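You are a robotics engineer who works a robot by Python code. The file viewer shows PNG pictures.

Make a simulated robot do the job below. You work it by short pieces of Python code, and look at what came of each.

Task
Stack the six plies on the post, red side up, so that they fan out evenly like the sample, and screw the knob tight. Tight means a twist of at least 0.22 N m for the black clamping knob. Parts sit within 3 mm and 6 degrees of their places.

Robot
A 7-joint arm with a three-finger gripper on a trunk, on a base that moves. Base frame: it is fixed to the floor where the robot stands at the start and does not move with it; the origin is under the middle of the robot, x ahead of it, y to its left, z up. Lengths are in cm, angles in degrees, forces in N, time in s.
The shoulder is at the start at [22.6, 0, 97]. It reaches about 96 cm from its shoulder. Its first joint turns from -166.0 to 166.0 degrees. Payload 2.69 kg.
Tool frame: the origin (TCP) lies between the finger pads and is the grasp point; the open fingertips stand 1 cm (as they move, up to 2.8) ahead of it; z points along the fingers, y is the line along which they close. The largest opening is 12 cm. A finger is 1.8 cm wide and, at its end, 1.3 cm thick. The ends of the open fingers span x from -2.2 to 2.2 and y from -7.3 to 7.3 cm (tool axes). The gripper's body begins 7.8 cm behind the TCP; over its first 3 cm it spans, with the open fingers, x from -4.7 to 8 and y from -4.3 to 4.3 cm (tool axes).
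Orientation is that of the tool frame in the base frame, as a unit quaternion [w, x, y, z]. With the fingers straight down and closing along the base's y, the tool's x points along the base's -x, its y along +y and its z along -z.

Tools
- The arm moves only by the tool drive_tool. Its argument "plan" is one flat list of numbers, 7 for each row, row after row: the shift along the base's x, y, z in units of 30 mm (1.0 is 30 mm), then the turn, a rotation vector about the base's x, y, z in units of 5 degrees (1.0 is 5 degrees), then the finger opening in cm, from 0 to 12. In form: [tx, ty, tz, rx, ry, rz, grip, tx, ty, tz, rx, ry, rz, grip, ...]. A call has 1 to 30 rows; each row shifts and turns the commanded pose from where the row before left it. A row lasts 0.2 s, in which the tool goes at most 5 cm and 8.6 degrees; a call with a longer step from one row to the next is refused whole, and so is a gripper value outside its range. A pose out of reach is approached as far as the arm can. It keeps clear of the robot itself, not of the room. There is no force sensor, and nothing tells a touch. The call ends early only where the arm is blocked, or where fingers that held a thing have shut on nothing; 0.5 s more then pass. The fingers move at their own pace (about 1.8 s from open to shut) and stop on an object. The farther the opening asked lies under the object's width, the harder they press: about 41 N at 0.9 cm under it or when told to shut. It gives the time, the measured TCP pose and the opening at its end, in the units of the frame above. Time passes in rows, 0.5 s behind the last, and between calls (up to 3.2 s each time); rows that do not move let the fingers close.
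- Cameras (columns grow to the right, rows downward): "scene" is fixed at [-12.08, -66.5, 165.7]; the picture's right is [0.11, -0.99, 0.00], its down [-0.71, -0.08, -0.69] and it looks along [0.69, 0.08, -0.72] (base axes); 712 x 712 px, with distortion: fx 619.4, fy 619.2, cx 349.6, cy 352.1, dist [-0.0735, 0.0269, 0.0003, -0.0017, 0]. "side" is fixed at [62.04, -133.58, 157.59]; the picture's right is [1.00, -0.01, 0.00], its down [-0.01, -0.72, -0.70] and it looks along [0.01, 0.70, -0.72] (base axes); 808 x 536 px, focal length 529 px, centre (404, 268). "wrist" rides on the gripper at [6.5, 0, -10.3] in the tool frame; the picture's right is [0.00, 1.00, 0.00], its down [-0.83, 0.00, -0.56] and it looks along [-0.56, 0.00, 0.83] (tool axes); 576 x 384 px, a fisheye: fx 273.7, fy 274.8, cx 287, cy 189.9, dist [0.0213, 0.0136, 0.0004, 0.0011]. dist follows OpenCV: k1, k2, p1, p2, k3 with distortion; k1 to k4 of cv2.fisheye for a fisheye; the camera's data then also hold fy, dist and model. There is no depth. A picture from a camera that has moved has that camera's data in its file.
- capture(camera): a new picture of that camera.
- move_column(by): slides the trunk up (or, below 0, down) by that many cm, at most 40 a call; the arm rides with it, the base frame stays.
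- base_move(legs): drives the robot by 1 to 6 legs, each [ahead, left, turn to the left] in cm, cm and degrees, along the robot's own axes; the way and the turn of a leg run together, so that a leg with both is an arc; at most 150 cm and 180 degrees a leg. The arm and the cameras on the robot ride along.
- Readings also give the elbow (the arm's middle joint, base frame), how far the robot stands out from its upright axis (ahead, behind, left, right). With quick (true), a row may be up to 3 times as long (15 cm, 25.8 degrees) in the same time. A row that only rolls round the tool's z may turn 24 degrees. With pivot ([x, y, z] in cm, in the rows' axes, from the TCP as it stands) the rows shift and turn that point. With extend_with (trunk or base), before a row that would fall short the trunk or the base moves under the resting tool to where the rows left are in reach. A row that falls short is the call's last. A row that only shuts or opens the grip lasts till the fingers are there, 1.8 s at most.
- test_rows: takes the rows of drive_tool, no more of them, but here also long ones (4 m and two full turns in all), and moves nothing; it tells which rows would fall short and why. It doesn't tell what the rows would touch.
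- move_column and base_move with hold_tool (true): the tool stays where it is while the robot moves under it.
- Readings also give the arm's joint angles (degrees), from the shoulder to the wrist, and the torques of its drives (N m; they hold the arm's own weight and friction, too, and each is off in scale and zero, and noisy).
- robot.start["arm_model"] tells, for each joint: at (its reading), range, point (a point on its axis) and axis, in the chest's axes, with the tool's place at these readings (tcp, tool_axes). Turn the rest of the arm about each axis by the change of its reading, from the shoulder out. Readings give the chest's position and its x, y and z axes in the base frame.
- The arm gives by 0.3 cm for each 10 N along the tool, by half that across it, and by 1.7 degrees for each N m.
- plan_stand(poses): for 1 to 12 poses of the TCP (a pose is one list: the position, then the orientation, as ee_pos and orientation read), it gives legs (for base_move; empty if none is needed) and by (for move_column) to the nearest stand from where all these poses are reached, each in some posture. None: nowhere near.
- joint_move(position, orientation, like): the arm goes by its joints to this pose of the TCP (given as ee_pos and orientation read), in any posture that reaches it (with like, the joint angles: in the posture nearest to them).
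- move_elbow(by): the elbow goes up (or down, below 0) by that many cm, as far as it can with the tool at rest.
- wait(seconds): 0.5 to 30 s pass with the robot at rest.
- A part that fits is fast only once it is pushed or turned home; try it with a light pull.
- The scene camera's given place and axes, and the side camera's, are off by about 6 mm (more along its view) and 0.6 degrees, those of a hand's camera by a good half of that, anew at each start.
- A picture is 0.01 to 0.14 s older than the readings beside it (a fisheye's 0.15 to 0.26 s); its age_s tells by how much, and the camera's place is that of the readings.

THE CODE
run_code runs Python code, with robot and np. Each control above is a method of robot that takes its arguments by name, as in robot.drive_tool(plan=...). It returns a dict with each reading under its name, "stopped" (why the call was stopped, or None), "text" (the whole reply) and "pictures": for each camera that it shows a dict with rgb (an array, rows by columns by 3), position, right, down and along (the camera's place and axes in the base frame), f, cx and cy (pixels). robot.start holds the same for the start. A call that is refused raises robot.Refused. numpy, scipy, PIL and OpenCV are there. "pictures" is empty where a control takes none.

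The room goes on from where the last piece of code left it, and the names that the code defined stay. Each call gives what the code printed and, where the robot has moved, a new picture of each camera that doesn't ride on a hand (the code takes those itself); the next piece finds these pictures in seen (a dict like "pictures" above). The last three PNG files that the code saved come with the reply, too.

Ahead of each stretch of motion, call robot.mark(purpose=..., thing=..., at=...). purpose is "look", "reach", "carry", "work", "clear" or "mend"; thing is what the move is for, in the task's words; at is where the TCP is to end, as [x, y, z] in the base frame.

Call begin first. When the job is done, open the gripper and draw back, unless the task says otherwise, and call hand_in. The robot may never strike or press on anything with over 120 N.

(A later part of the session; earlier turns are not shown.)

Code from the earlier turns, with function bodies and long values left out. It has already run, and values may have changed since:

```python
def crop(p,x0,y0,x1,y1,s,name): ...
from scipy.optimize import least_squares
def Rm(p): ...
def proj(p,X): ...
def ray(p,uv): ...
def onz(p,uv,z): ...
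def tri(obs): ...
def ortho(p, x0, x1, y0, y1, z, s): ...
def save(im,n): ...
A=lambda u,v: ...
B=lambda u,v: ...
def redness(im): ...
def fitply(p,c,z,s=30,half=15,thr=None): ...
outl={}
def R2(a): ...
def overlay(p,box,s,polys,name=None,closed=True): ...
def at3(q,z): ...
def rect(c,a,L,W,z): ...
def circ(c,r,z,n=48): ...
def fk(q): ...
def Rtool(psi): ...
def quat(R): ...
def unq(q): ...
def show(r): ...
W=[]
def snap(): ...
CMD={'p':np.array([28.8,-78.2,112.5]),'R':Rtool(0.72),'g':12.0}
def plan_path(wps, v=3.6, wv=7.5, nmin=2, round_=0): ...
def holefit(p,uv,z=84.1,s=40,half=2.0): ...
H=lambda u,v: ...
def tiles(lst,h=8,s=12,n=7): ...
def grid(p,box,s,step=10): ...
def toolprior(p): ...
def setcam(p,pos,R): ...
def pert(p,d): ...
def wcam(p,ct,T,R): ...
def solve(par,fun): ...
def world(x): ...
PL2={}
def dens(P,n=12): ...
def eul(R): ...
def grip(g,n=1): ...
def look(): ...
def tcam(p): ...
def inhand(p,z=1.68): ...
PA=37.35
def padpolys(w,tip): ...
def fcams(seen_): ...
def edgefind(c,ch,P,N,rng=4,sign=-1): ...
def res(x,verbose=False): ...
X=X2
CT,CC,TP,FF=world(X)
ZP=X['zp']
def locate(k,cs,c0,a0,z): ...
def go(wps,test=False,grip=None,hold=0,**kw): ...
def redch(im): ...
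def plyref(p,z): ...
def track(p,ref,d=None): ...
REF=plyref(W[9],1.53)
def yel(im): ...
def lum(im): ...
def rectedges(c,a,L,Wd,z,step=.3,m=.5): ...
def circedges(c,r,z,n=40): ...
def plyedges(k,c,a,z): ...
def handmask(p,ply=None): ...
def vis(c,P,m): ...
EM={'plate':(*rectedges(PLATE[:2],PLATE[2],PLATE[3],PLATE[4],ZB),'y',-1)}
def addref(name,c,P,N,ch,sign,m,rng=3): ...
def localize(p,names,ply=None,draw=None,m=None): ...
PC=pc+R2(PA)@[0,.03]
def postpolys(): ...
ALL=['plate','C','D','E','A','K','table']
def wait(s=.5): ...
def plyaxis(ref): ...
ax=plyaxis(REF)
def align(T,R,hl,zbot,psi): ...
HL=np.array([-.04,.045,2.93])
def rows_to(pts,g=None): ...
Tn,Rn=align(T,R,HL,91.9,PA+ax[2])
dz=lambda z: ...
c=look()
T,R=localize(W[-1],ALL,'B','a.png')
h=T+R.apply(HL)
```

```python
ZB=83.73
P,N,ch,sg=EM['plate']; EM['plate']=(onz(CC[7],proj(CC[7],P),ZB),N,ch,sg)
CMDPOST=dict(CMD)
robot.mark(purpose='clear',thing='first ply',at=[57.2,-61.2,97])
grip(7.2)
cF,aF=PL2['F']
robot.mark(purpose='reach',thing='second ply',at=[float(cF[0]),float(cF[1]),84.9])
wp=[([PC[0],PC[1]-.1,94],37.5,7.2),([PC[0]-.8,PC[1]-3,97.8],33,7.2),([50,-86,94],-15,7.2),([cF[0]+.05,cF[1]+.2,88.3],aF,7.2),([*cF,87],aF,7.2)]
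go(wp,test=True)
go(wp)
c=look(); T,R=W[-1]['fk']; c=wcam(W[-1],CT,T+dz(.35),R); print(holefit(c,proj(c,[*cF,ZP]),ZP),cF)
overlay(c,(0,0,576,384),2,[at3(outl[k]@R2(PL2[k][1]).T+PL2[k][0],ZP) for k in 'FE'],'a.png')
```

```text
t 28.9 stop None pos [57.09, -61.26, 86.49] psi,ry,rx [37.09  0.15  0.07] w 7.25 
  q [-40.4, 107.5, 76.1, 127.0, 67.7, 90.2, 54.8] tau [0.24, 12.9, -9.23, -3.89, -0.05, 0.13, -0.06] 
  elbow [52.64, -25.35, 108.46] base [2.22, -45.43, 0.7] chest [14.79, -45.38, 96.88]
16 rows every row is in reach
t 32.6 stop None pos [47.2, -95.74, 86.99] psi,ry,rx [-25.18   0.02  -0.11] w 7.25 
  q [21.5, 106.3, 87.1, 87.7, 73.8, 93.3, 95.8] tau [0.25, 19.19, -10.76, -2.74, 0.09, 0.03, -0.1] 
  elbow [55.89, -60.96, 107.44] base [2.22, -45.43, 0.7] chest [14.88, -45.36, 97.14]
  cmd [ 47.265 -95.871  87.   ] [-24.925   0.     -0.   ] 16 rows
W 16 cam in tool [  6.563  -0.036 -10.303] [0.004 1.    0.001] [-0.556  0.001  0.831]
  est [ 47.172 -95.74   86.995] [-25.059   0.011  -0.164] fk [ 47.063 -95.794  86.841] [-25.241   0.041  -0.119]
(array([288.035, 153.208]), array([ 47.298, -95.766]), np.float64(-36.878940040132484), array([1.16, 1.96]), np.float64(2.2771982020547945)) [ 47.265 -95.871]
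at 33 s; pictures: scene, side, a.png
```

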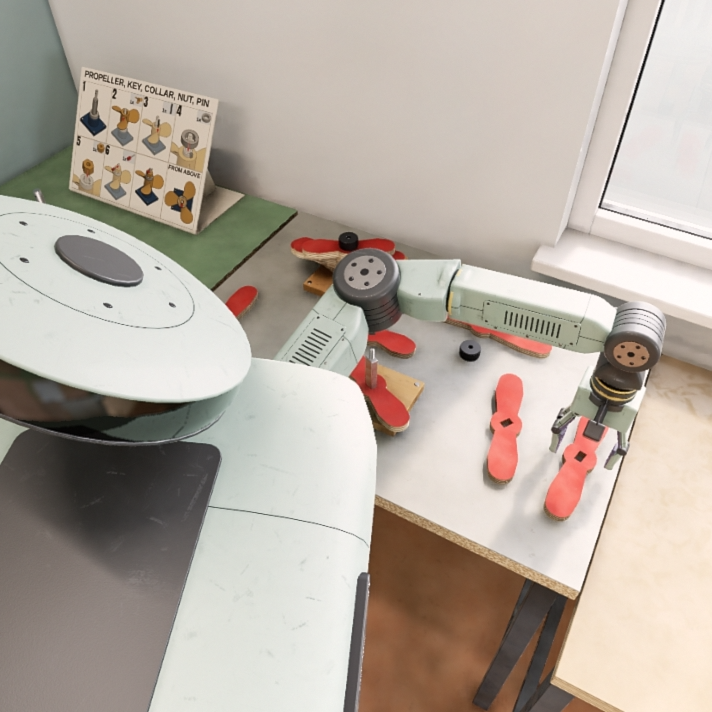

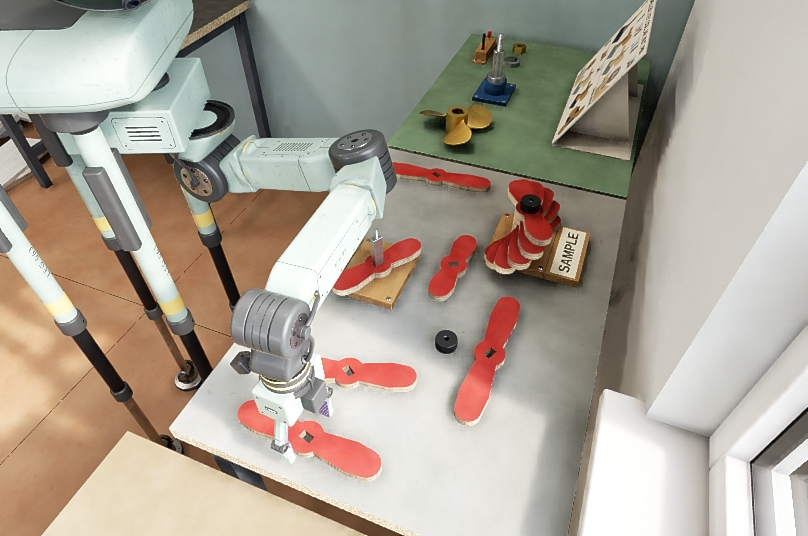

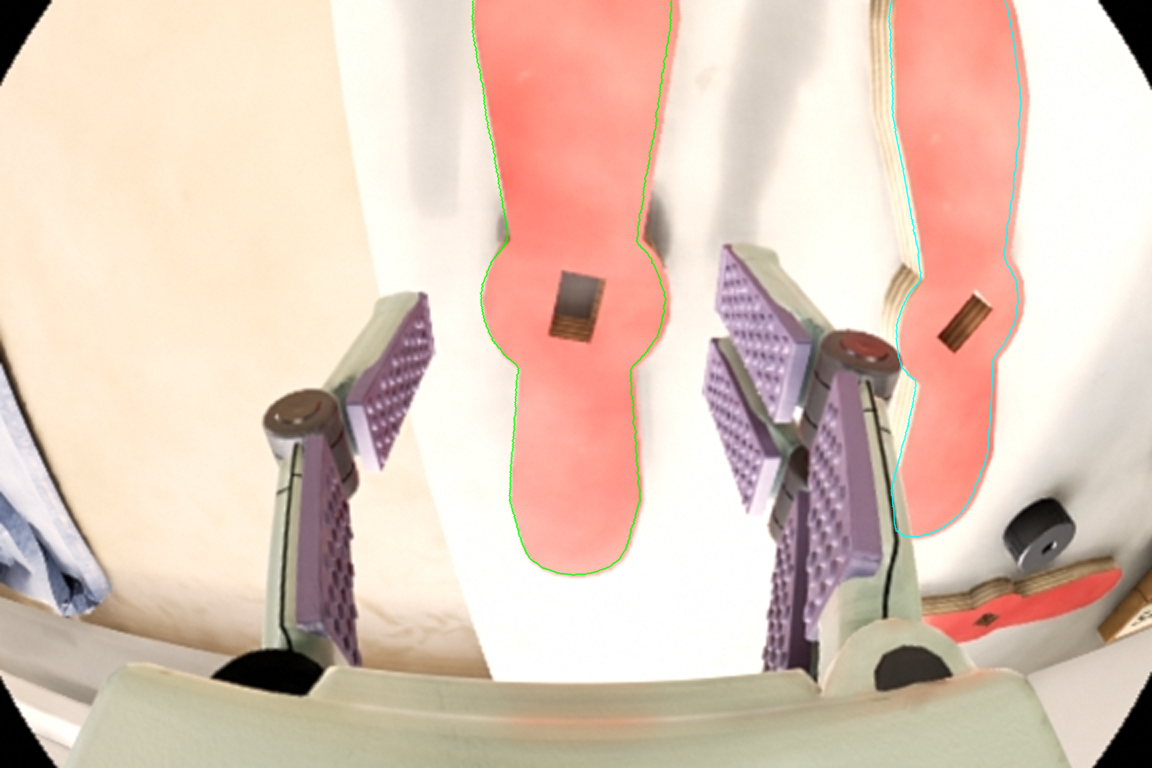

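```python
def plypose(p,z):
    for it in range(2):
        ref=plyref(p,z); ax=plyaxis(ref)
        sc_=(ax[5]+ax[3]+3.8*ax[4])/(2.621+1.403+3.8*.157); z=CT['position'][2]+(z-CT['position'][2])/sc_
    print('  z in tool',z); return ref,ax,z
ref,ax,z=plypose(W[-1],3.85)
d=CMD['R'].apply([ax[0],ax[1]-.05,0]); print(d)
assert np.linalg.norm(d)<.5
go([([*(CMD['p']+d)[:2],84.9],eul(CMD['R'])[0]-ax[2],7.2)],v=1.6)
r=grip(0.); c=look(); REF,ax,z=plypose(W[-1],1.55); inhand(W[-1],z)
overlay(c,(0,0,576,384),2,[],'a.png')
```

```text
ply in tool: centre, angle, edge, hub r [-0.199  0.134 -0.167  1.484  0.121  2.641]
  ply in tool: centre, angle, edge, hub r [-0.263  0.134 -0.153  1.497  0.12   2.661]
  z in tool 3.9824305555208053
[ 0.274 -0.035  0.   ]
t 33.6 stop None pos [47.44, -95.87, 85.05] psi,ry,rx [-25.18   0.02  -0.11] w 7.25 
  q [21.3, 104.8, 88.4, 88.2, 75.2, 91.8, 95.9] tau [-0.06, 19.19, -10.71, -2.39, 0.05, 0.06, -0.08] 
  elbow [56.17, -60.47, 106.31] base [2.22, -45.43, 0.7] chest [14.89, -45.36, 97.14]
  cmd [ 47.539 -95.906  84.9  ] [-24.771   0.     -0.   ] 3 rows
t 34.8 stop None pos [47.45, -95.87, 85.05] psi,ry,rx [-25.18   0.05  -0.22] w 5.22 
  q [21.2, 104.8, 88.4, 88.2, 75.2, 91.7, 96.0] tau [0.09, 19.38, -10.66, -2.7, -0.04, 0.11, -0.08] 
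  elbow [56.17, -60.47, 106.31] base [2.22, -45.43, 0.7] chest [14.89, -45.36, 97.14]
W 17 cam in tool [  6.51   -0.089 -10.335] [0.004 1.    0.   ] [-0.555  0.002  0.832]
  est [ 47.433 -95.898  85.069] [-25.078   0.043  -0.229] fk [ 47.504 -95.904  84.881] [-25.206   0.145  -0.271]
  ply in tool: centre, angle, edge, hub r [ 0.253  0.022 -0.143  1.483  0.115  2.721]
  ply in tool: centre, angle, edge, hub r [ 0.283  0.022 -0.137  1.478  0.115  2.699]
  z in tool 1.51808431207583
  hole in tool [0.36  0.026] ang 11.8 [1.175 1.946]
at 35 s; pictures: scene, side, a.png
```

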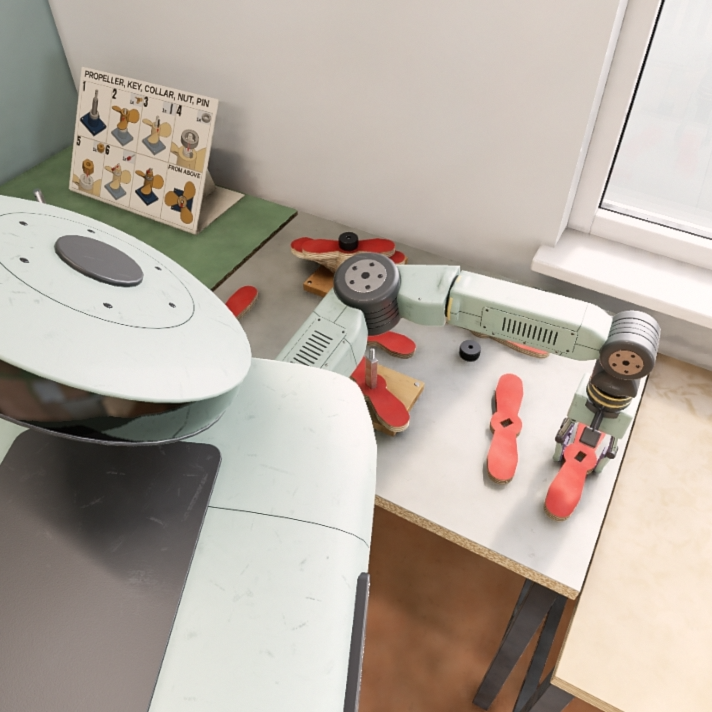

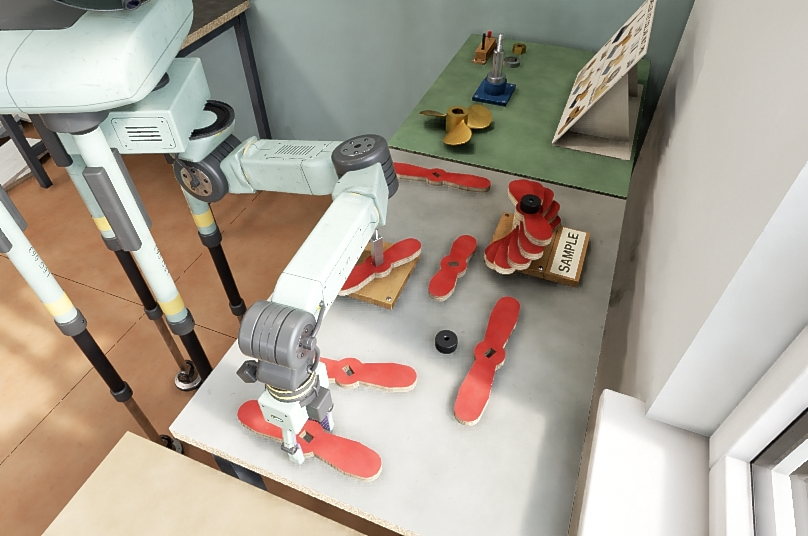

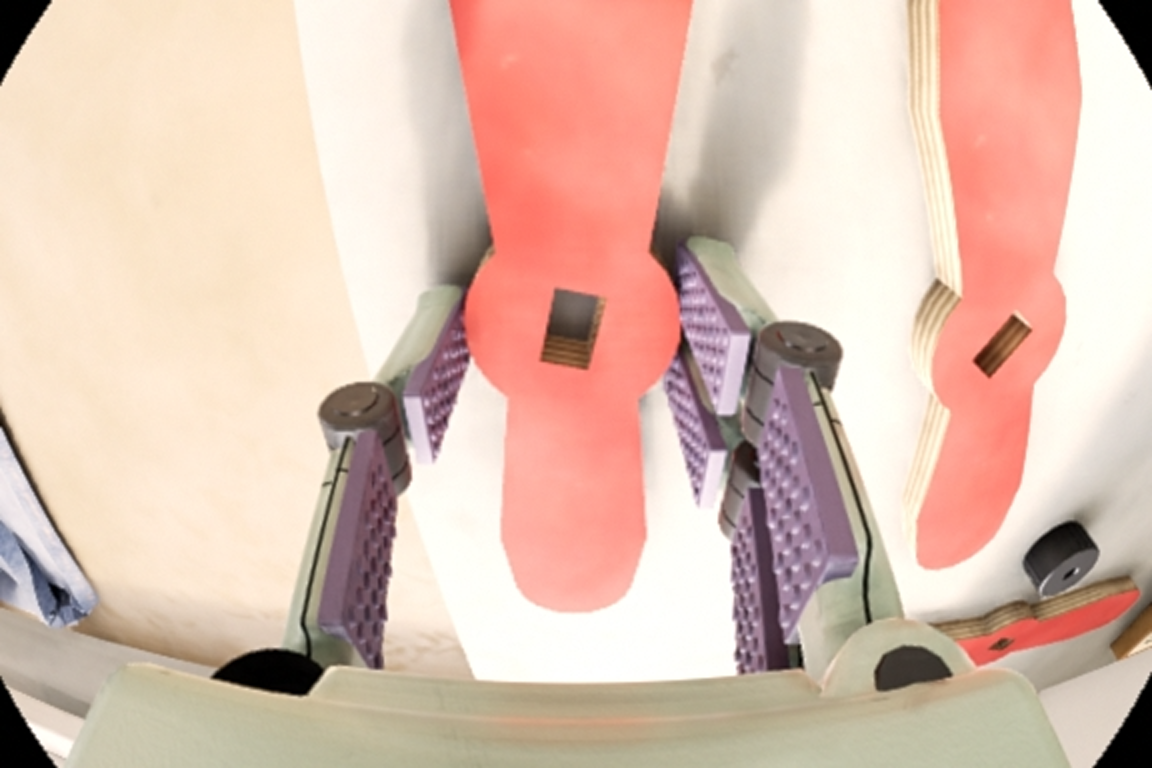

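```python
robot.mark(purpose='carry',thing='second ply',at=[57.3,-61.1,88.1])
go([(CMD['p']+[0,.2,3.5],None,0)],v=2.)
c=look(); d=track(W[-1],REF)
assert np.abs(d[:3]).max()<.4 and np.abs(d[3:]).max()<3
HL=np.array([.33+d[0],.03,2.98]); Tn,Rn=align(T,R,HL,94.3,PA+12+ax[2])
r=go([([49.5,-90,94],-13,0),([53.5,-76,97.8],17,0),(Tn+[-.12,.02,0],Rn,0)],v=3.,wv=6.5)
wait(); c=look(); d=track(W[-1],REF); inhand(W[-1],1.55)
T,R=localize(W[-1],ALL,'F','a.png')
ref,ax,z=plypose(W[-1],1.55)
```

```text
t 35.9 stop None pos [47.47, -95.6, 88.45] psi,ry,rx [-25.18  -0.09  -0.14] w 5.22 
  q [21.3, 107.2, 86.1, 86.7, 73.1, 94.4, 96.5] tau [-0.03, 19.6, -10.72, -3.24, -0.06, 0.16, -0.06] 
  elbow [55.93, -60.77, 107.92] base [2.22, -45.43, 0.7] chest [14.88, -45.36, 97.14]
  cmd [ 47.539 -95.706  88.4  ] [-24.771   0.     -0.   ] 4 rows
W 18 cam in tool [  6.462  -0.015 -10.145] [0.005 1.    0.002] [-0.554  0.002  0.832]
  est [ 47.481 -95.604  88.368] [-25.033  -0.031  -0.162] fk [ 47.474 -95.735  88.283] [-25.122  -0.006  -0.313]
  ply moved in hand [-0.016  0.003  0.023 -0.353  0.045  0.059] res 0.2 353
t 39.4 stop None pos [57.38, -60.9, 97.17] psi,ry,rx [49.03 -0.05 -0.1 ] w 5.22 
  q [-39.7, 111.5, 63.3, 117.9, 57.9, 101.3, 45.0] tau [0.67, 13.32, -8.64, -5.31, -0.06, 0.14, -0.04] 
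  elbow [51.61, -26.01, 112.08] base [2.22, -45.43, 0.7] chest [14.88, -45.36, 97.14]
  cmd [ 57.342 -60.941  97.28 ] [49.213  0.    -0.   ] 15 rows
t 39.9 stop None pos [57.39, -60.93, 97.17] psi,ry,rx [49.03  0.1  -0.05] w 5.22 
  q [-39.7, 111.6, 63.3, 117.9, 58.0, 101.3, 45.1] tau [0.3, 12.88, -8.98, -4.91, 0.0, 0.05, -0.01] 
  elbow [51.85, -26.41, 111.76] base [2.22, -45.43, 0.7] chest [14.89, -45.36, 97.14]
W 19 cam in tool [  6.614   0.069 -10.418] [0.005 1.    0.002] [-0.558  0.001  0.83 ]
  est [ 57.332 -60.934  97.239] [49.16   0.013 -0.012] fk [ 57.391 -60.97   97.088] [48.92  -0.094 -0.054]
  ply moved in hand [-0.099  0.007  0.069  0.099 -0.159  0.052] res 0.3 257
  hole in tool [-0.017 -0.177] ang 35.52 [1.658 2.538]
  vis [ 57.359 -60.978  97.201] [49.041  0.    -0.111] {'plate': (56, 0.1), 'C': (21, 0.1), 'D': (83, 0.1), 'K': (24, 0.09), 'table': (35, 0.1)}
  ply in tool: centre, angle, edge, hub r [ 0.317  0.019 -0.074  1.42   0.126  2.598]
  ply in tool: centre, angle, edge, hub r [ 0.197  0.018 -0.067  1.47   0.123  2.652]
  z in tool 1.9487645620705631
at 40 s; pictures: scene, side, a.png
```

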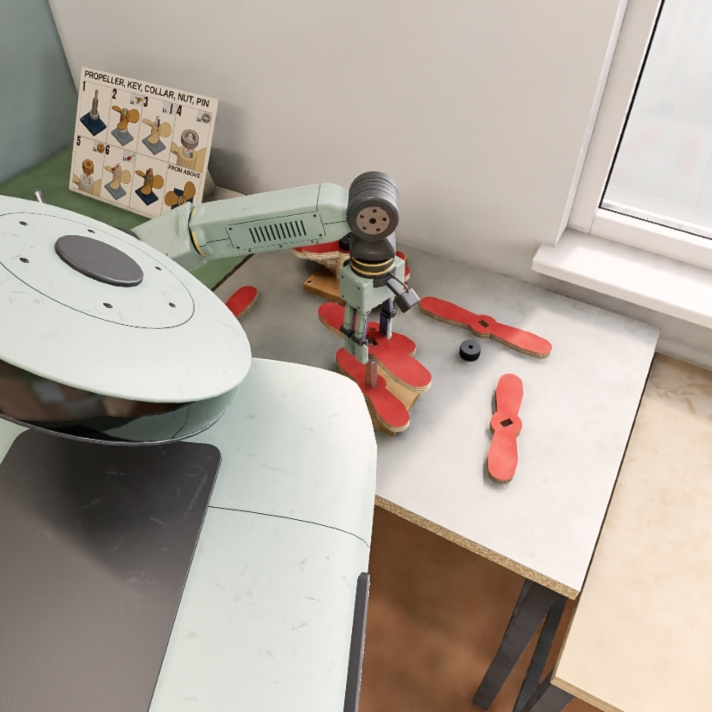

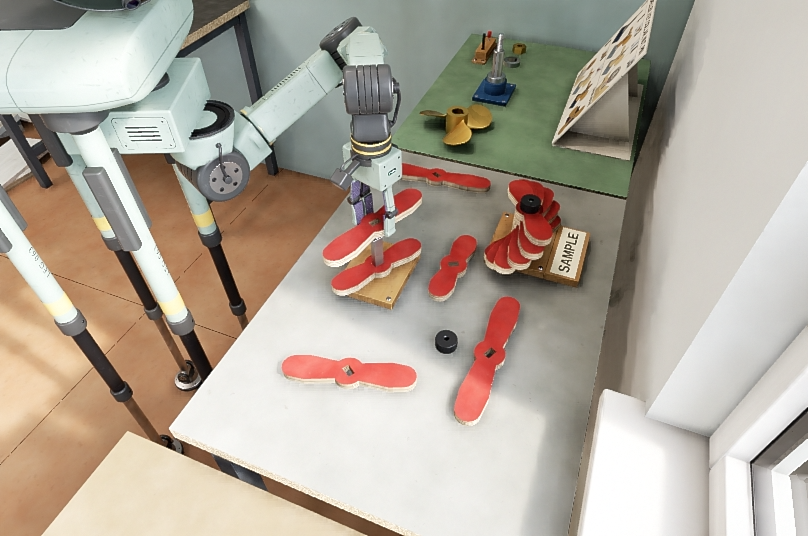

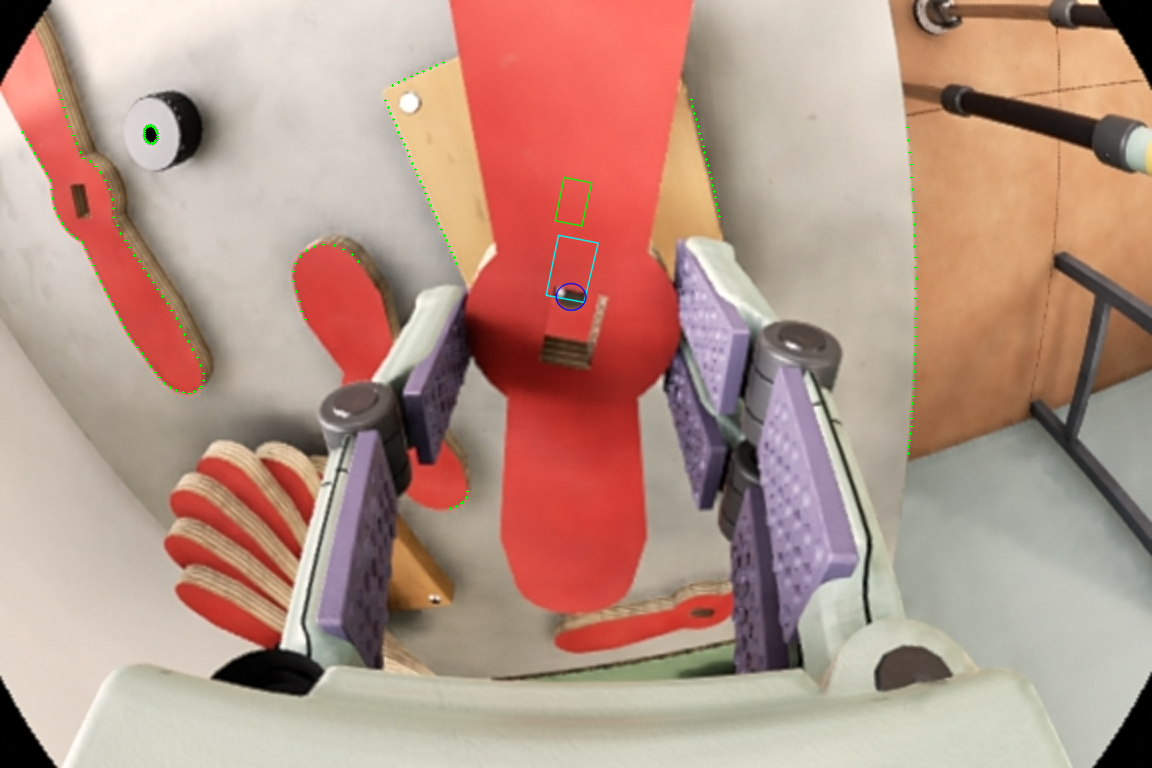

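```python
def holeedges(p,z,x0,ang,draw=None):
    c=tcam(p); x=np.array([*x0,ang,0.]); ch=redch(p['rgb'])
    for rng in(4,2.5):
        P,N=rectedges(x[:2],x[2],2.04,1.25,z,.06,.15); uv,n,g,ok=edgefind(c,ch,P,N,rng,1); ok&=g>np.percentile(g,75)*.45; Q=onz(c,uv[ok],z)[:,:2]; nl=np.round(N[ok,:2]@R2(x[2]))
        s=least_squares(lambda x:(((Q-x[:2])@R2(x[2]))*nl).sum(1)-np.abs(nl)@[1.02,.625]-x[3],x,loss='cauchy',f_scale=.02); x=s.x
    print('  hole edges',x,ok.sum(),len(ok)); return x
holeedges(W[9],1.53,[0,.04],0); holeedges(W[13],1.53,[0,.04],0)
for i in(17,18,19): holeedges(W[i],1.66,[.28,.03],12)
c=tcam(W[17]); T,R=W[17]['fk']
for z in (1.5,1.66,1.8):
    hF=holefit(c,H(574,329),z)[1]; hE=holefit(c,H(1002,344),z)[1]; hK=onz(c,H(1073,572),z-.6)[:2]
    print(z,np.linalg.norm(hF-hE),np.linalg.norm(hF-hK),np.linalg.norm(onz(c,H(574,611),z)[:2]-hF))
print(np.linalg.norm(X['F']-X['E']),np.linalg.norm(X['F']-X['K'][:2]),np.ptp(outl['F'][:,0])/2)
c=tcam(W[9]); hB=holefit(c,H(574,340),1.53)[1]; print(REF['P'][:,0].min(),plyref(W[9],1.53)['P'][:,0].min()-hB[0],np.ptp(outl['B'][:,0])/2)
plyaxis(plyref(W[12],1.53)); plyaxis(plyref(W[19],1.66))
a=ortho(tcam(W[12]),-4,4,-4,4,1.53,80); b=ortho(tcam(W[19]),-3.68,4.32,-4.02,3.98,1.66,80); save(np.hstack([a,b[:640,:640]]),'a.png')
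```

```text
hole edges [-0.03   0.041 -1.003 -0.039] 92 92
  hole edges [-0.01   0.031 -0.117 -0.034] 92 92
  hole edges [ 0.273  0.026 11.794 -0.058] 92 92
  hole edges [ 0.278  0.011 11.687 -0.051] 92 92
  hole edges [ 0.238  0.031 13.198 -0.011] 69 92
1.5 12.672056222770903 28.07589573067186 11.86356197166502
1.66 12.85038218119607 28.494010802958623 12.029560477063809
1.8 13.005714027920439 28.859498968774798 12.175331798242558
12.777534592704662 28.12775874508118 12.156111298200539
-11.591382849906276 -10.123204642701623 10.123588128051203
  ply in tool: centre, angle, edge, hub r [-0.022  0.035  0.247  1.361  0.162  2.604]
  ply in tool: centre, angle, edge, hub r [ 0.307  0.021 -0.07   1.446  0.123  2.602]
at 40 s; pictures: a.png
```

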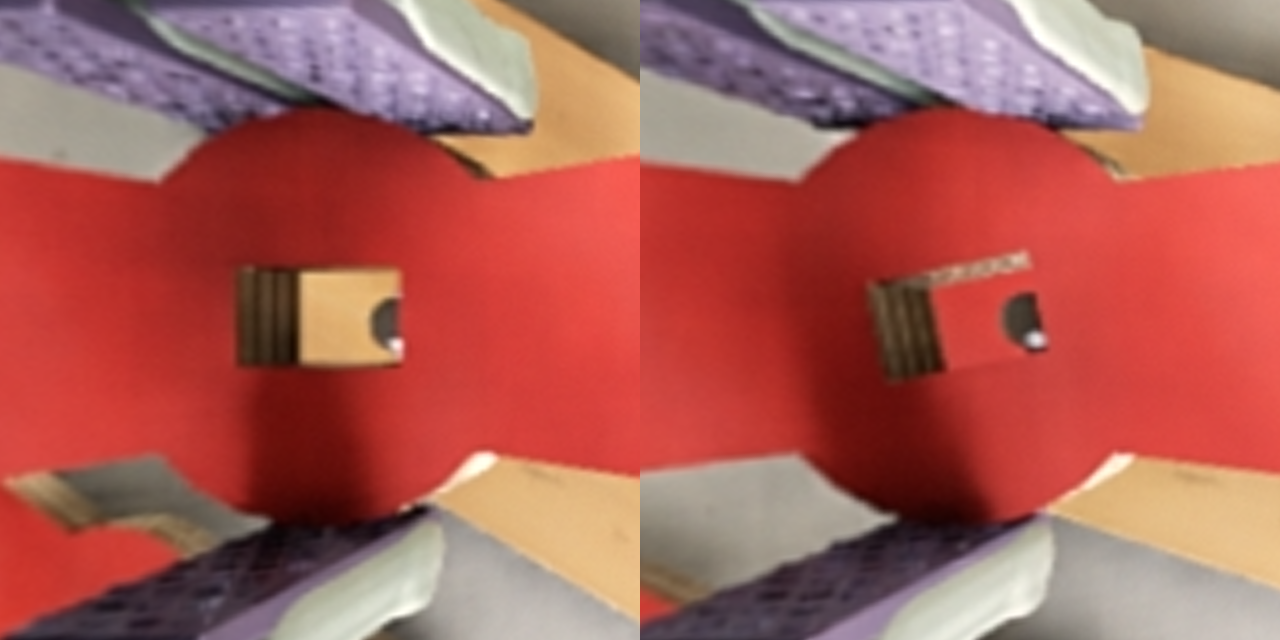

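```python
def check(k,names,pic=True):
    c=look(); T,R=localize(W[-1],names,k)
    h=T+R.apply(HL); print('hole bottom',h,'err',(h[:2]-PC)@R2(PA))
    if pic: save(np.hstack([overlay(W[-1]['cam'],(255,125,320,205),10,postpolys()[1:3]),overlay(c,(255,125,320,205),10,[])]),'b.png')
    return T,R
HL=np.array([.275,.025,3.06]); PSI=PA+12-.1
Tn,Rn=align(T,R,HL,91.9,PSI)
rows_to([(Tn+dz(z),Rn) for z in(1.9,1.2,.5,.1,0)])
wait(); T,R=check('F',ALL)
```

```text
t 41.1 stop None pos [57.33, -61.1, 94.88] psi,ry,rx [49.03  0.   -0.  ] w 5.22 
  q [-39.7, 110.1, 65.6, 120.1, 60.1, 99.4, 44.4] tau [0.28, 12.54, -9.15, -4.47, 0.03, 0.04, -0.05] 
  elbow [52.03, -25.93, 110.63] base [2.22, -45.43, 0.7] chest [14.89, -45.36, 97.14]
  cmd [ 57.433 -60.987  94.96 ] [49.25  0.   -0.  ] 5 rows
t 41.6 stop None pos [57.32, -61.1, 94.89] psi,ry,rx [49.03  0.1  -0.05] w 5.22 
  q [-39.6, 110.1, 65.6, 120.1, 60.1, 99.4, 44.4] tau [0.22, 13.1, -9.22, -4.81, -0.02, 0.1, -0.03] 
  elbow [52.03, -25.93, 110.63] base [2.22, -45.43, 0.7] chest [14.89, -45.36, 97.14]
W 20 cam in tool [  6.424  -0.043 -10.518] [0.003 1.    0.002] [-0.556  0.     0.831]
  est [ 57.365 -61.078  95.004] [49.125  0.04  -0.045] fk [ 57.384 -61.138  94.788] [48.86  -0.009  0.001]
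  vis [ 57.395 -61.14   94.956] [49.023  0.022 -0.151] {'plate': (56, 0.3), 'C': (25, 0.1), 'D': (78, 0.1), 'K': (24, 0.1), 'table': (32, 0.12)}
hole bottom [ 57.195 -61.34   91.897] err [-0.128 -0.104]
at 42 s; pictures: scene, side, b.png
```

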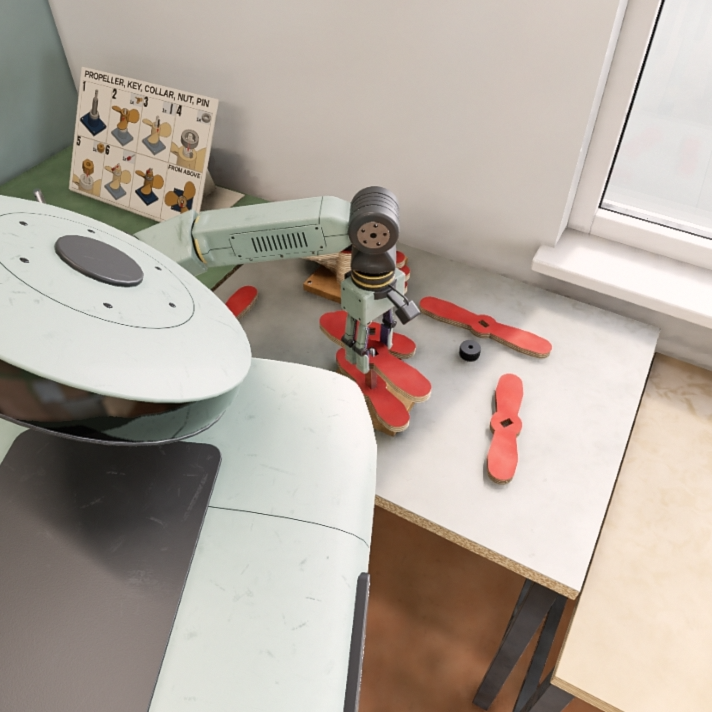

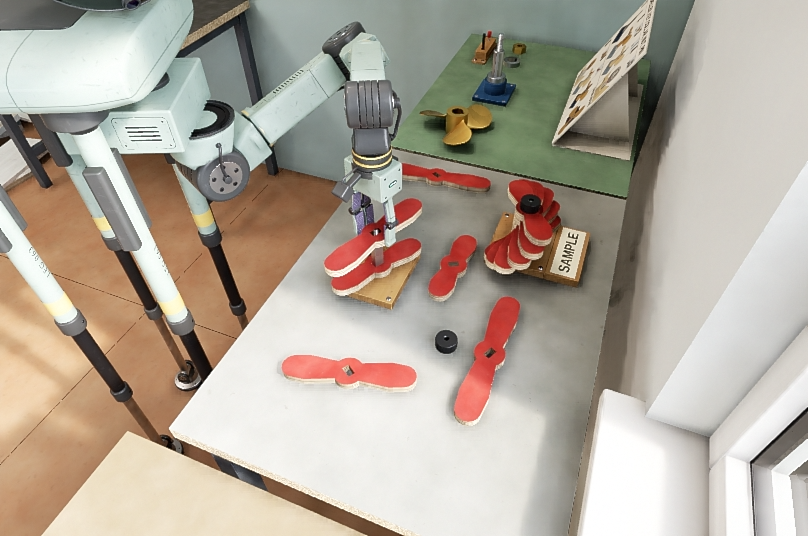

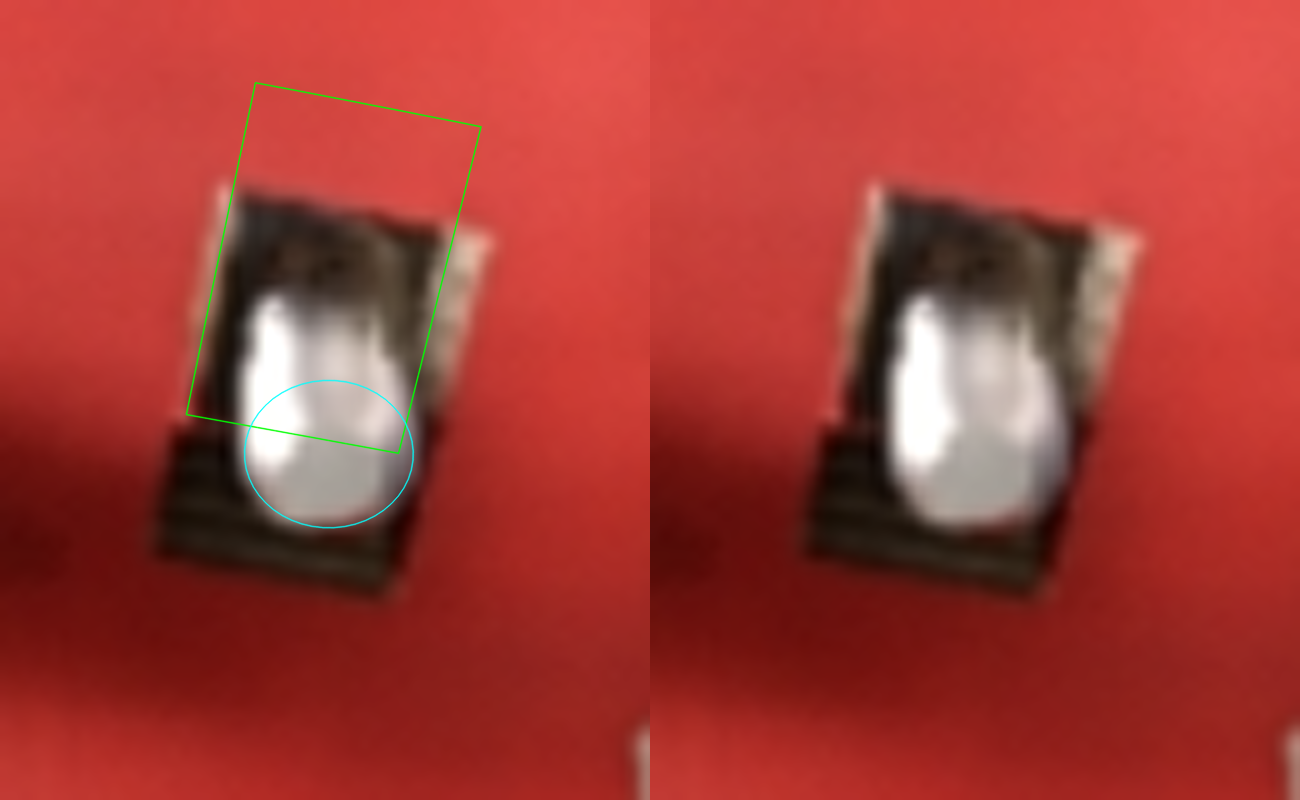

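```python
def enter(k,names):
    global T,R
    CMD['p'],CMD['R']=T.copy(),Rtool(eul(R)[0])
    Rn=Rtool(PSI); Tn=np.r_[PC,91.88]-(Rn*CMD['R'].inv()*R).apply(HL)
    r=rows_to([(Tn+dz(z),Rn) for z in(0,-.15,-.35,-.6,-.85,-.87)])
    T,R=check(k,names); d=track(W[-1],REF); return r,d
r,d=enter('F',ALL)
```

```text
t 43.1 stop None pos [57.4, -60.93, 94.09] psi,ry,rx [49.03 -0.1  -0.21] w 5.22 
  q [-40.1, 109.4, 66.3, 121.1, 60.9, 98.7, 44.4] tau [-0.98, 12.59, -8.62, -3.99, -0.05, 0.79, 0.05] 
  elbow [52.19, -25.93, 110.37] base [2.22, -45.43, 0.7] chest [14.89, -45.37, 97.14]
  cmd [ 57.434 -60.979  94.069] [49.25  0.   -0.  ] 6 rows
W 21 cam in tool [  6.518  -0.04  -10.349] [ 0.004  1.    -0.001] [-0.555  0.003  0.832]
  est [ 57.394 -60.941  94.112] [49.146 -0.067 -0.209] fk [ 57.388 -60.922  93.933] [48.864  0.013 -0.107]
  vis [ 57.415 -60.939  94.102] [49.039  0.1   -0.194] {'plate': (56, 0.21), 'C': (25, 0.11), 'D': (73, 0.1), 'K': (24, 0.02), 'table': (31, 0.1)}
hole bottom [ 57.21  -61.141  91.043] err [0.004 0.045]
  ply moved in hand [-0.034  0.003  0.018 -0.585  0.049  0.091] res 0.3 279
at 43 s; pictures: scene, side, b.png
```

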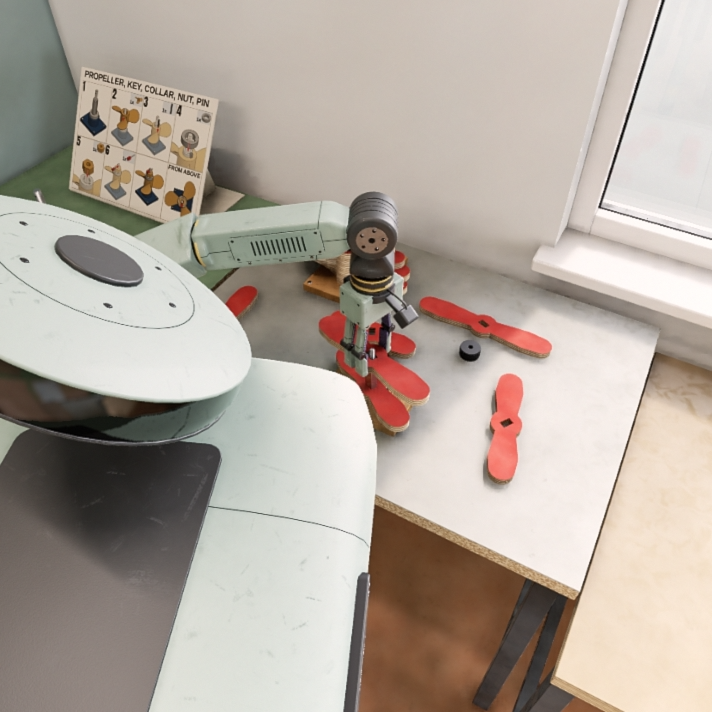

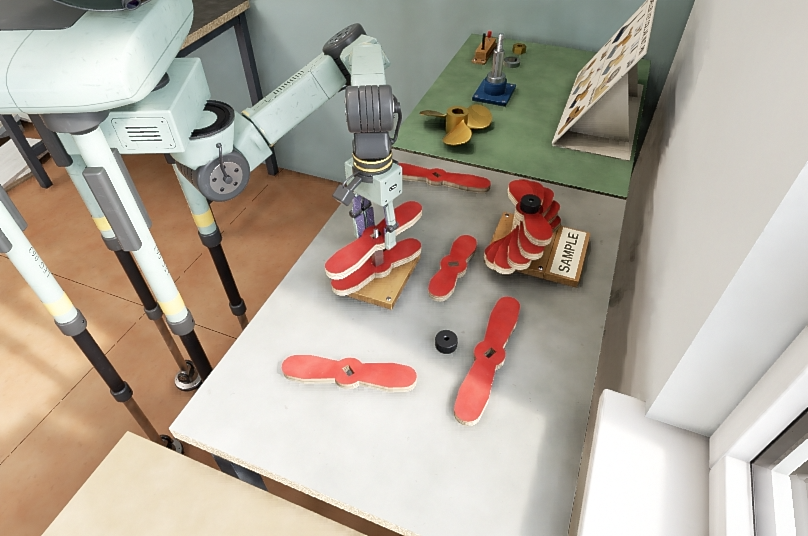

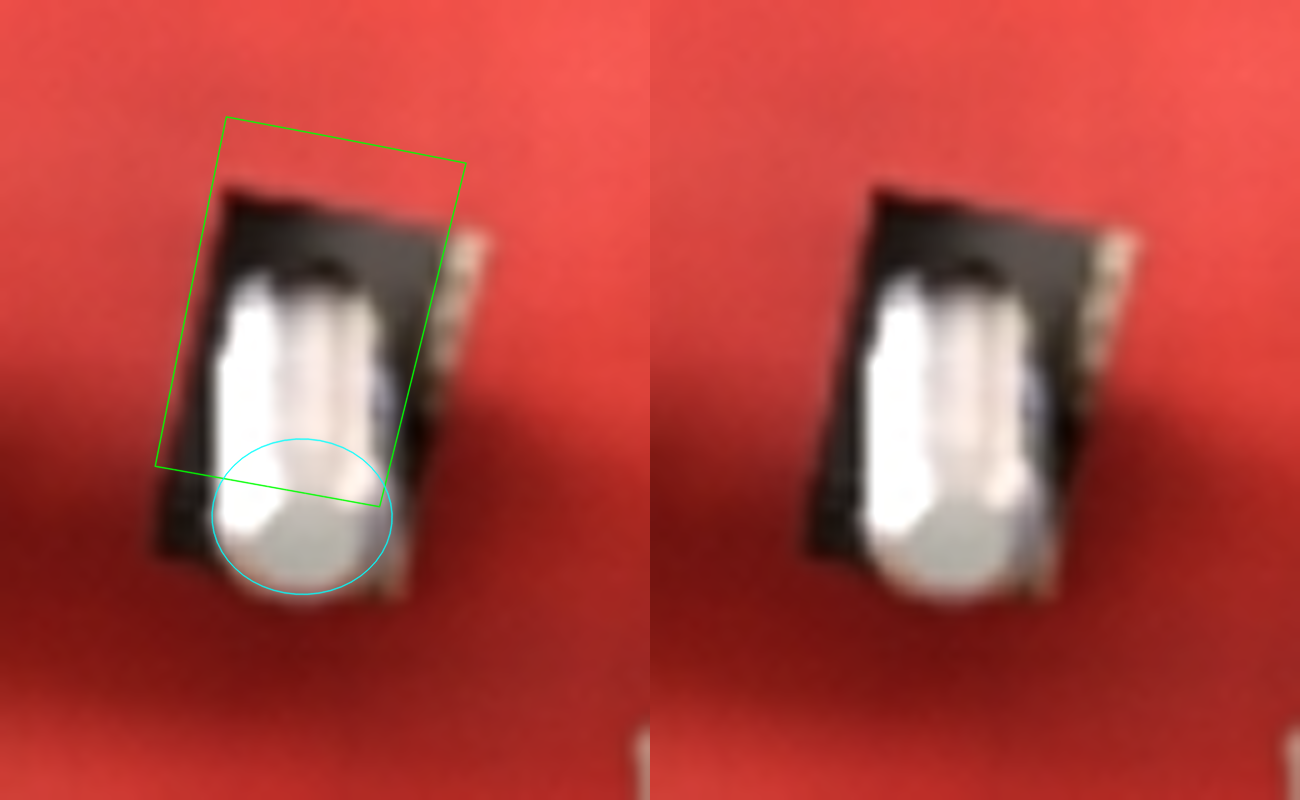

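```python
def slide(i,k,names,dxy=(0,0)):
    zt=ZB+1.4*i+HL[2]-.02
    r=go([([*(CMD['p'][:2]+dxy),(CMD['p'][2]*3+zt)/4],None,0),([*(CMD['p'][:2]+dxy),zt],None,0)],v=1.3)
    T,R=check(k,names,False); d=track(W[-1],REF)
    assert r['stopped'] is None and abs(W[-1]['fk'][0][2]-zt)<.45 and abs(d[2])<.3
slide(1,'F',ALL,(.02,-.04))
robot.mark(purpose='clear',thing='second ply',at=[57.4,-61,97])
grip(6.8)
cD,aD=PL2['D']; p0=CMD['p'].copy()
robot.mark(purpose='reach',thing='third ply',at=[float(cD[0]),float(cD[1]),84.9])
go([([p0[0],p0[1]-.1,94],PSI,6.8),([p0[0]+2,p0[1]-2.2,97.8],PSI+2,6.8),([72,-76.5,94],62,6.8),([cD[0]-.1,cD[1]+.1,88.3],aD,6.8),([*cD,87],aD,6.8)])
c=look(); ref,ax,z=plypose(W[-1],3.95)
T,R=W[-1]['fk']; c=wcam(W[-1],CT,T+dz(.45),R); print(holefit(c,proj(c,[*cD,ZP]),ZP),cD)
overlay(c,(0,0,576,384),2,[at3(outl[k]@R2(PL2[k][1]).T+PL2[k][0],ZP) for k in 'DC'],'a.png')
```

```text
t 44.8 stop None pos [57.36, -61.02, 88.12] psi,ry,rx [49.13 -0.14 -0.31] w 5.22 
  q [-40.5, 105.6, 72.7, 126.1, 67.4, 93.9, 42.7] tau [0.13, 12.96, -8.0, -2.86, -0.92, 0.98, 0.09] 
  elbow [53.19, -25.06, 107.88] base [2.22, -45.43, 0.7] chest [14.89, -45.37, 97.14]
  cmd [ 57.454 -61.019  88.17 ] [49.25  0.   -0.  ] 7 rows
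W 22 cam in tool [  6.422  -0.077 -10.414] [0.003 1.    0.001] [-0.556  0.001  0.831]
  est [ 57.415 -61.009  88.18 ] [49.225 -0.187 -0.314] fk [ 57.411 -60.911  88.114] [49.144 -0.186 -0.28 ]
  vis [ 57.351 -60.949  88.506] [49.142 -0.122 -0.467] {'plate': (64, 0.54), 'C': (25, 0.11), 'D': (41, 0.1), 'K': (24, 0.2), 'table': (22, 0.28)}
hole bottom [ 57.159 -61.166  85.447] err [-0.051  0.056]
  ply moved in hand [-0.031 -0.01   0.099 -0.257 -0.385 -0.072] res 0.29 239
t 45.5 stop None pos [57.46, -60.82, 88.07] psi,ry,rx [49.13 -0.06  0.15] w 6.81 
  q [-40.3, 105.8, 73.0, 126.1, 67.4, 94.1, 42.6] tau [0.73, 13.6, -9.2, -4.13, -0.08, 0.11, 0.0] 
  elbow [53.03, -25.07, 108.02] base [2.21, -45.43, 0.7] chest [14.88, -45.36, 97.14]
t 48.6 stop None pos [76.48, -81.3, 86.84] psi,ry,rx [65.6   0.06  0.1 ] w 6.81 
  q [2.1, 105.4, 91.9, 65.5, 75.2, 94.7, 47.1] tau [-0.58, 23.22, -9.29, -2.93, 0.08, 0.02, -0.07] 
  elbow [59.51, -49.76, 106.24] base [2.22, -45.43, 0.7] chest [14.89, -45.36, 97.14]
  cmd [ 76.604 -81.266  87.   ] [65.745  0.    -0.   ] 13 rows
W 23 cam in tool [  6.422   0.086 -10.277] [0.004 1.    0.   ] [-0.557  0.002  0.831]
  est [ 76.453 -81.233  86.835] [65.704  0.025  0.146] fk [ 76.442 -81.304  86.694] [65.616  0.006  0.058]
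  ply in tool: centre, angle, edge, hub r [-0.229 -0.02   0.055  1.523  0.108  2.682]
  ply in tool: centre, angle, edge, hub r [-0.23  -0.021  0.049  1.525  0.108  2.684]
  z in tool 3.964668590177565
(array([284.962, 153.278]), array([ 76.551, -81.15 ]), np.float64(41.02358053999707), array([1.25 , 2.065]), np.float64(2.584988839285714)) [ 76.604 -81.266]
at 49 s; pictures: scene, side, a.png
```

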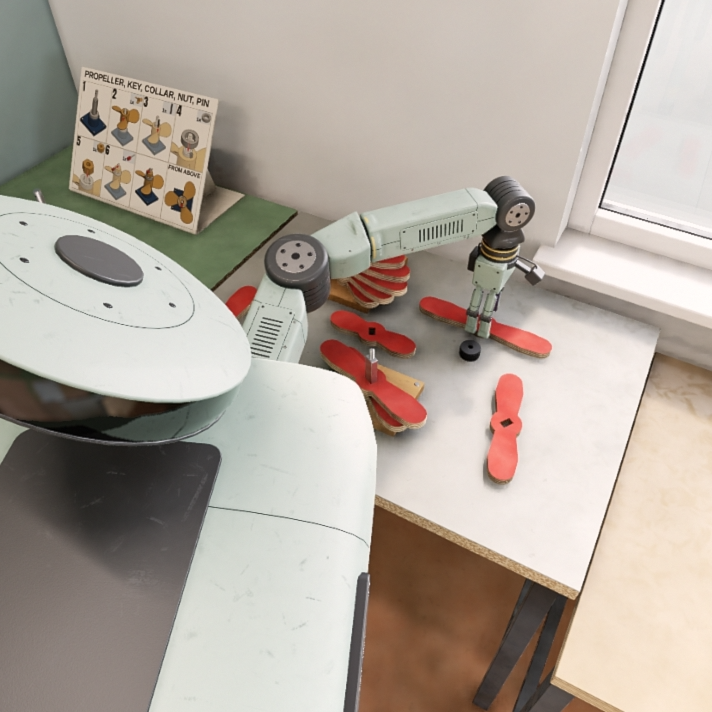

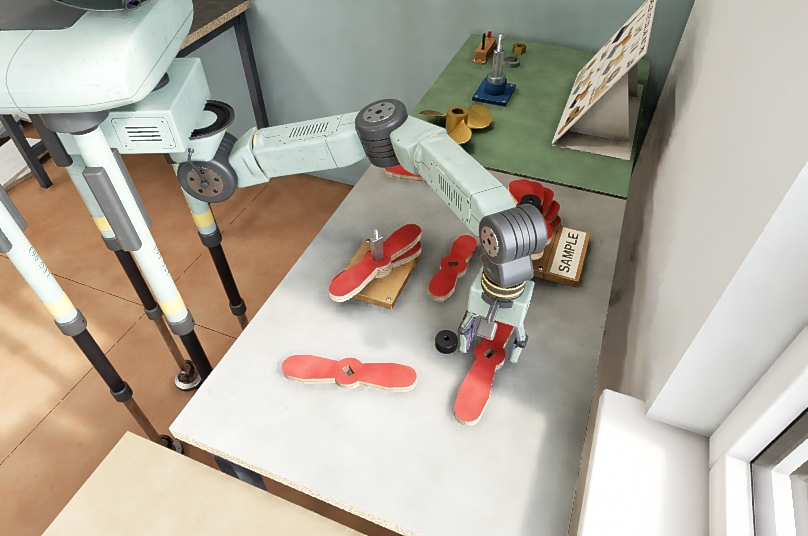

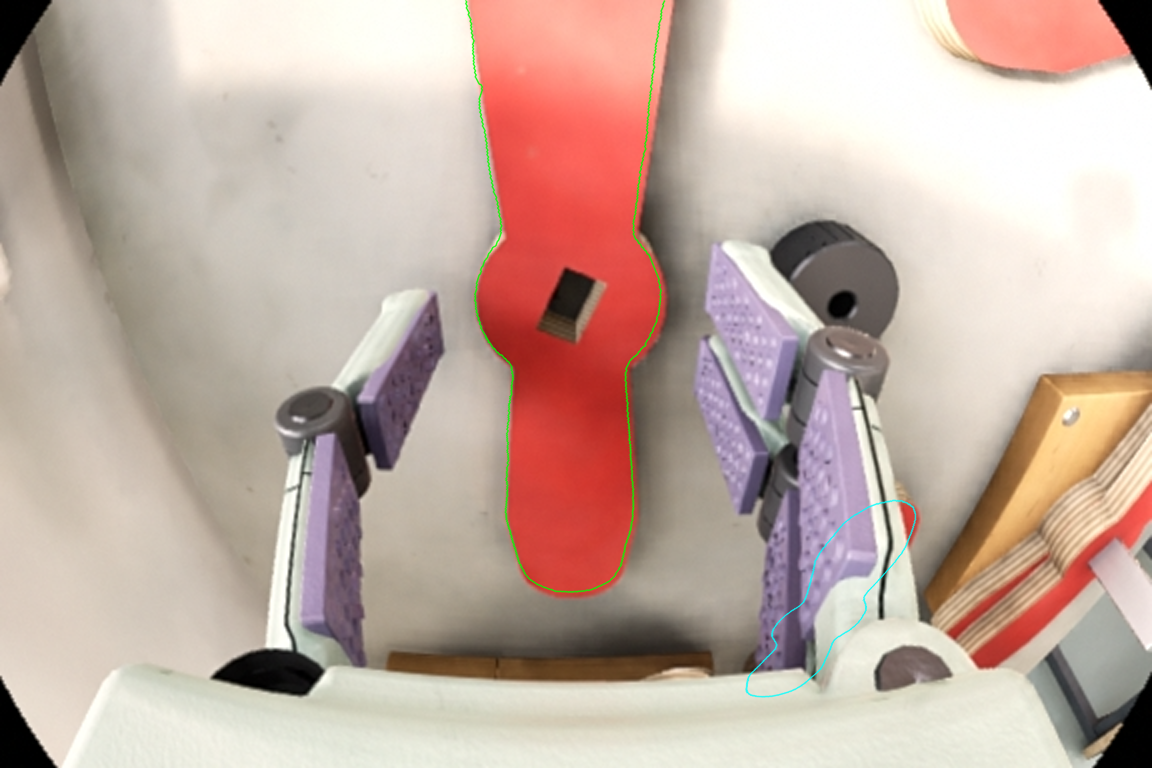

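```python
d=CMD['R'].apply([-.08,-.07,0])
go([([*(CMD['p']+d)[:2],85.05],aD,6.8)],v=1.6)
r=grip(0.); c=look(); assert 5<r['gripper_width']<5.35
def hubz(p,z=1.55,r0=2.615):
    ref=plyref(p,z); ax=plyaxis(ref); zz=CT['position'][2]+(z-CT['position'][2])*r0/ax[5]; print('  z by hub',zz,'by reading',p['prior'][0][2]-ZP,'tip',ref['P'][:,0].min()-ref['hole'][1][0]); return ref,ax,zz
REF,ax,z=hubz(W[-1]); he=holeedges(W[-1],1.55,ax[:2],24); IG=len(W)-1
robot.mark(purpose='carry',thing='third ply',at=[57.25,-61.2,89.5])
HL=np.array([he[0],he[1],2.95]); PSI=PA+24+ax[2]; Tn,Rn=align(T,R,HL,94.3,PSI); p0=CMD['p'].copy()
r=go([([p0[0],p0[1],93.5],aD,0),([p0[0]-3,p0[1]+2.5,97.3],aD-.5,0),(Tn,Rn,0)],v=3.)
wait(); c=look(); d=track(W[-1],REF); hubz(W[-1],r0=2.603)
NM=['plate','C','A','K','table']
T,R=localize(W[-1],NM,'D','a.png'); h=T+R.apply(HL); print(h,(h[:2]-PC)@R2(PA),np.ptp(outl['D'][:,0])/2)
```

```text
t 49.4 stop None pos [76.62, -81.09, 85.03] psi,ry,rx [65.66 -0.1   0.06] w 6.77 
  q [1.5, 104.1, 92.7, 66.5, 76.2, 93.2, 46.9] tau [-0.18, 22.74, -9.97, -2.29, 0.0, 0.01, -0.05] 
  elbow [59.76, -49.06, 105.89] base [2.22, -45.43, 0.7] chest [14.89, -45.36, 97.14]
  cmd [ 76.701 -81.222  85.05 ] [65.745  0.    -0.   ] 3 rows
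t 50.6 stop None pos [76.63, -81.1, 84.95] psi,ry,rx [65.66 -0.25  0.03] w 5.16 
  q [1.5, 104.1, 92.6, 66.7, 76.2, 93.1, 46.7] tau [0.34, 22.67, -9.73, -2.45, 0.01, 0.0, -0.06] 
  elbow [59.7, -49.5, 105.48] base [2.22, -45.43, 0.7] chest [14.88, -45.36, 97.14]
W 24 cam in tool [  6.42   -0.013 -10.385] [0.007 1.    0.001] [-0.555  0.003  0.832]
  est [ 76.637 -81.06   84.992] [65.864 -0.287  0.013] fk [ 76.653 -81.149  84.91 ] [65.7   -0.202 -0.028]
  ply in tool: centre, angle, edge, hub r [0.189 0.053 0.052 1.485 0.106 2.585]
  z by hub 1.6844607690753008 by reading 1.6671117820183667 tip -13.425875229794372
  hole edges [ 0.143  0.055 23.605 -0.034] 92 92
t 54.2 stop None pos [57.51, -60.94, 97.19] psi,ry,rx [61.34  0.3  -0.18] w 5.16 
  q [-40.7, 113.8, 64.3, 117.4, 56.5, 99.6, 34.2] tau [0.63, 13.14, -9.13, -5.33, -0.05, 0.11, -0.03] 
  elbow [51.14, -26.34, 112.9] base [2.22, -45.43, 0.7] chest [14.83, -45.36, 96.97]
  cmd [ 57.351 -61.08   97.25 ] [61.402  0.    -0.   ] 15 rows
t 54.7 stop None pos [57.52, -60.95, 97.19] psi,ry,rx [61.34  0.14 -0.22] w 5.16 
  q [-40.7, 113.8, 64.3, 117.4, 56.5, 99.5, 34.2] tau [0.16, 12.64, -9.11, -5.22, 0.0, 0.05, -0.04] 
  elbow [51.14, -26.34, 112.9] base [2.22, -45.43, 0.7] chest [14.83, -45.36, 96.97]
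W 25 cam in tool [  6.56   -0.07  -10.421] [ 0.006  1.    -0.003] [-0.558  0.006  0.83 ]
  est [ 57.515 -60.961  97.262] [61.509  0.161 -0.092] fk [ 57.462 -61.007  97.266] [61.349  0.217 -0.111]
  ply moved in hand [-0.038 -0.01   0.053 -0.397 -0.139  0.028] res 0.2 234
  ply in tool: centre, angle, edge, hub r [0.142 0.035 0.093 1.462 0.109 2.613]
  z by hub 1.5043974525674368 by reading 13.936393058767578 tip -14.432381575036995
  vis [ 57.439 -60.964  97.335] [61.478  0.166 -0.172] {'plate': (63, 0.21), 'C': (15, 0.11), 'A': (9, 0.01), 'K': (24, 0.1), 'table': (22, 0.1)}
[ 57.314 -61.073  94.385] [0.128 0.036] 13.53140339930629
at 55 s; pictures: scene, side, a.png
```

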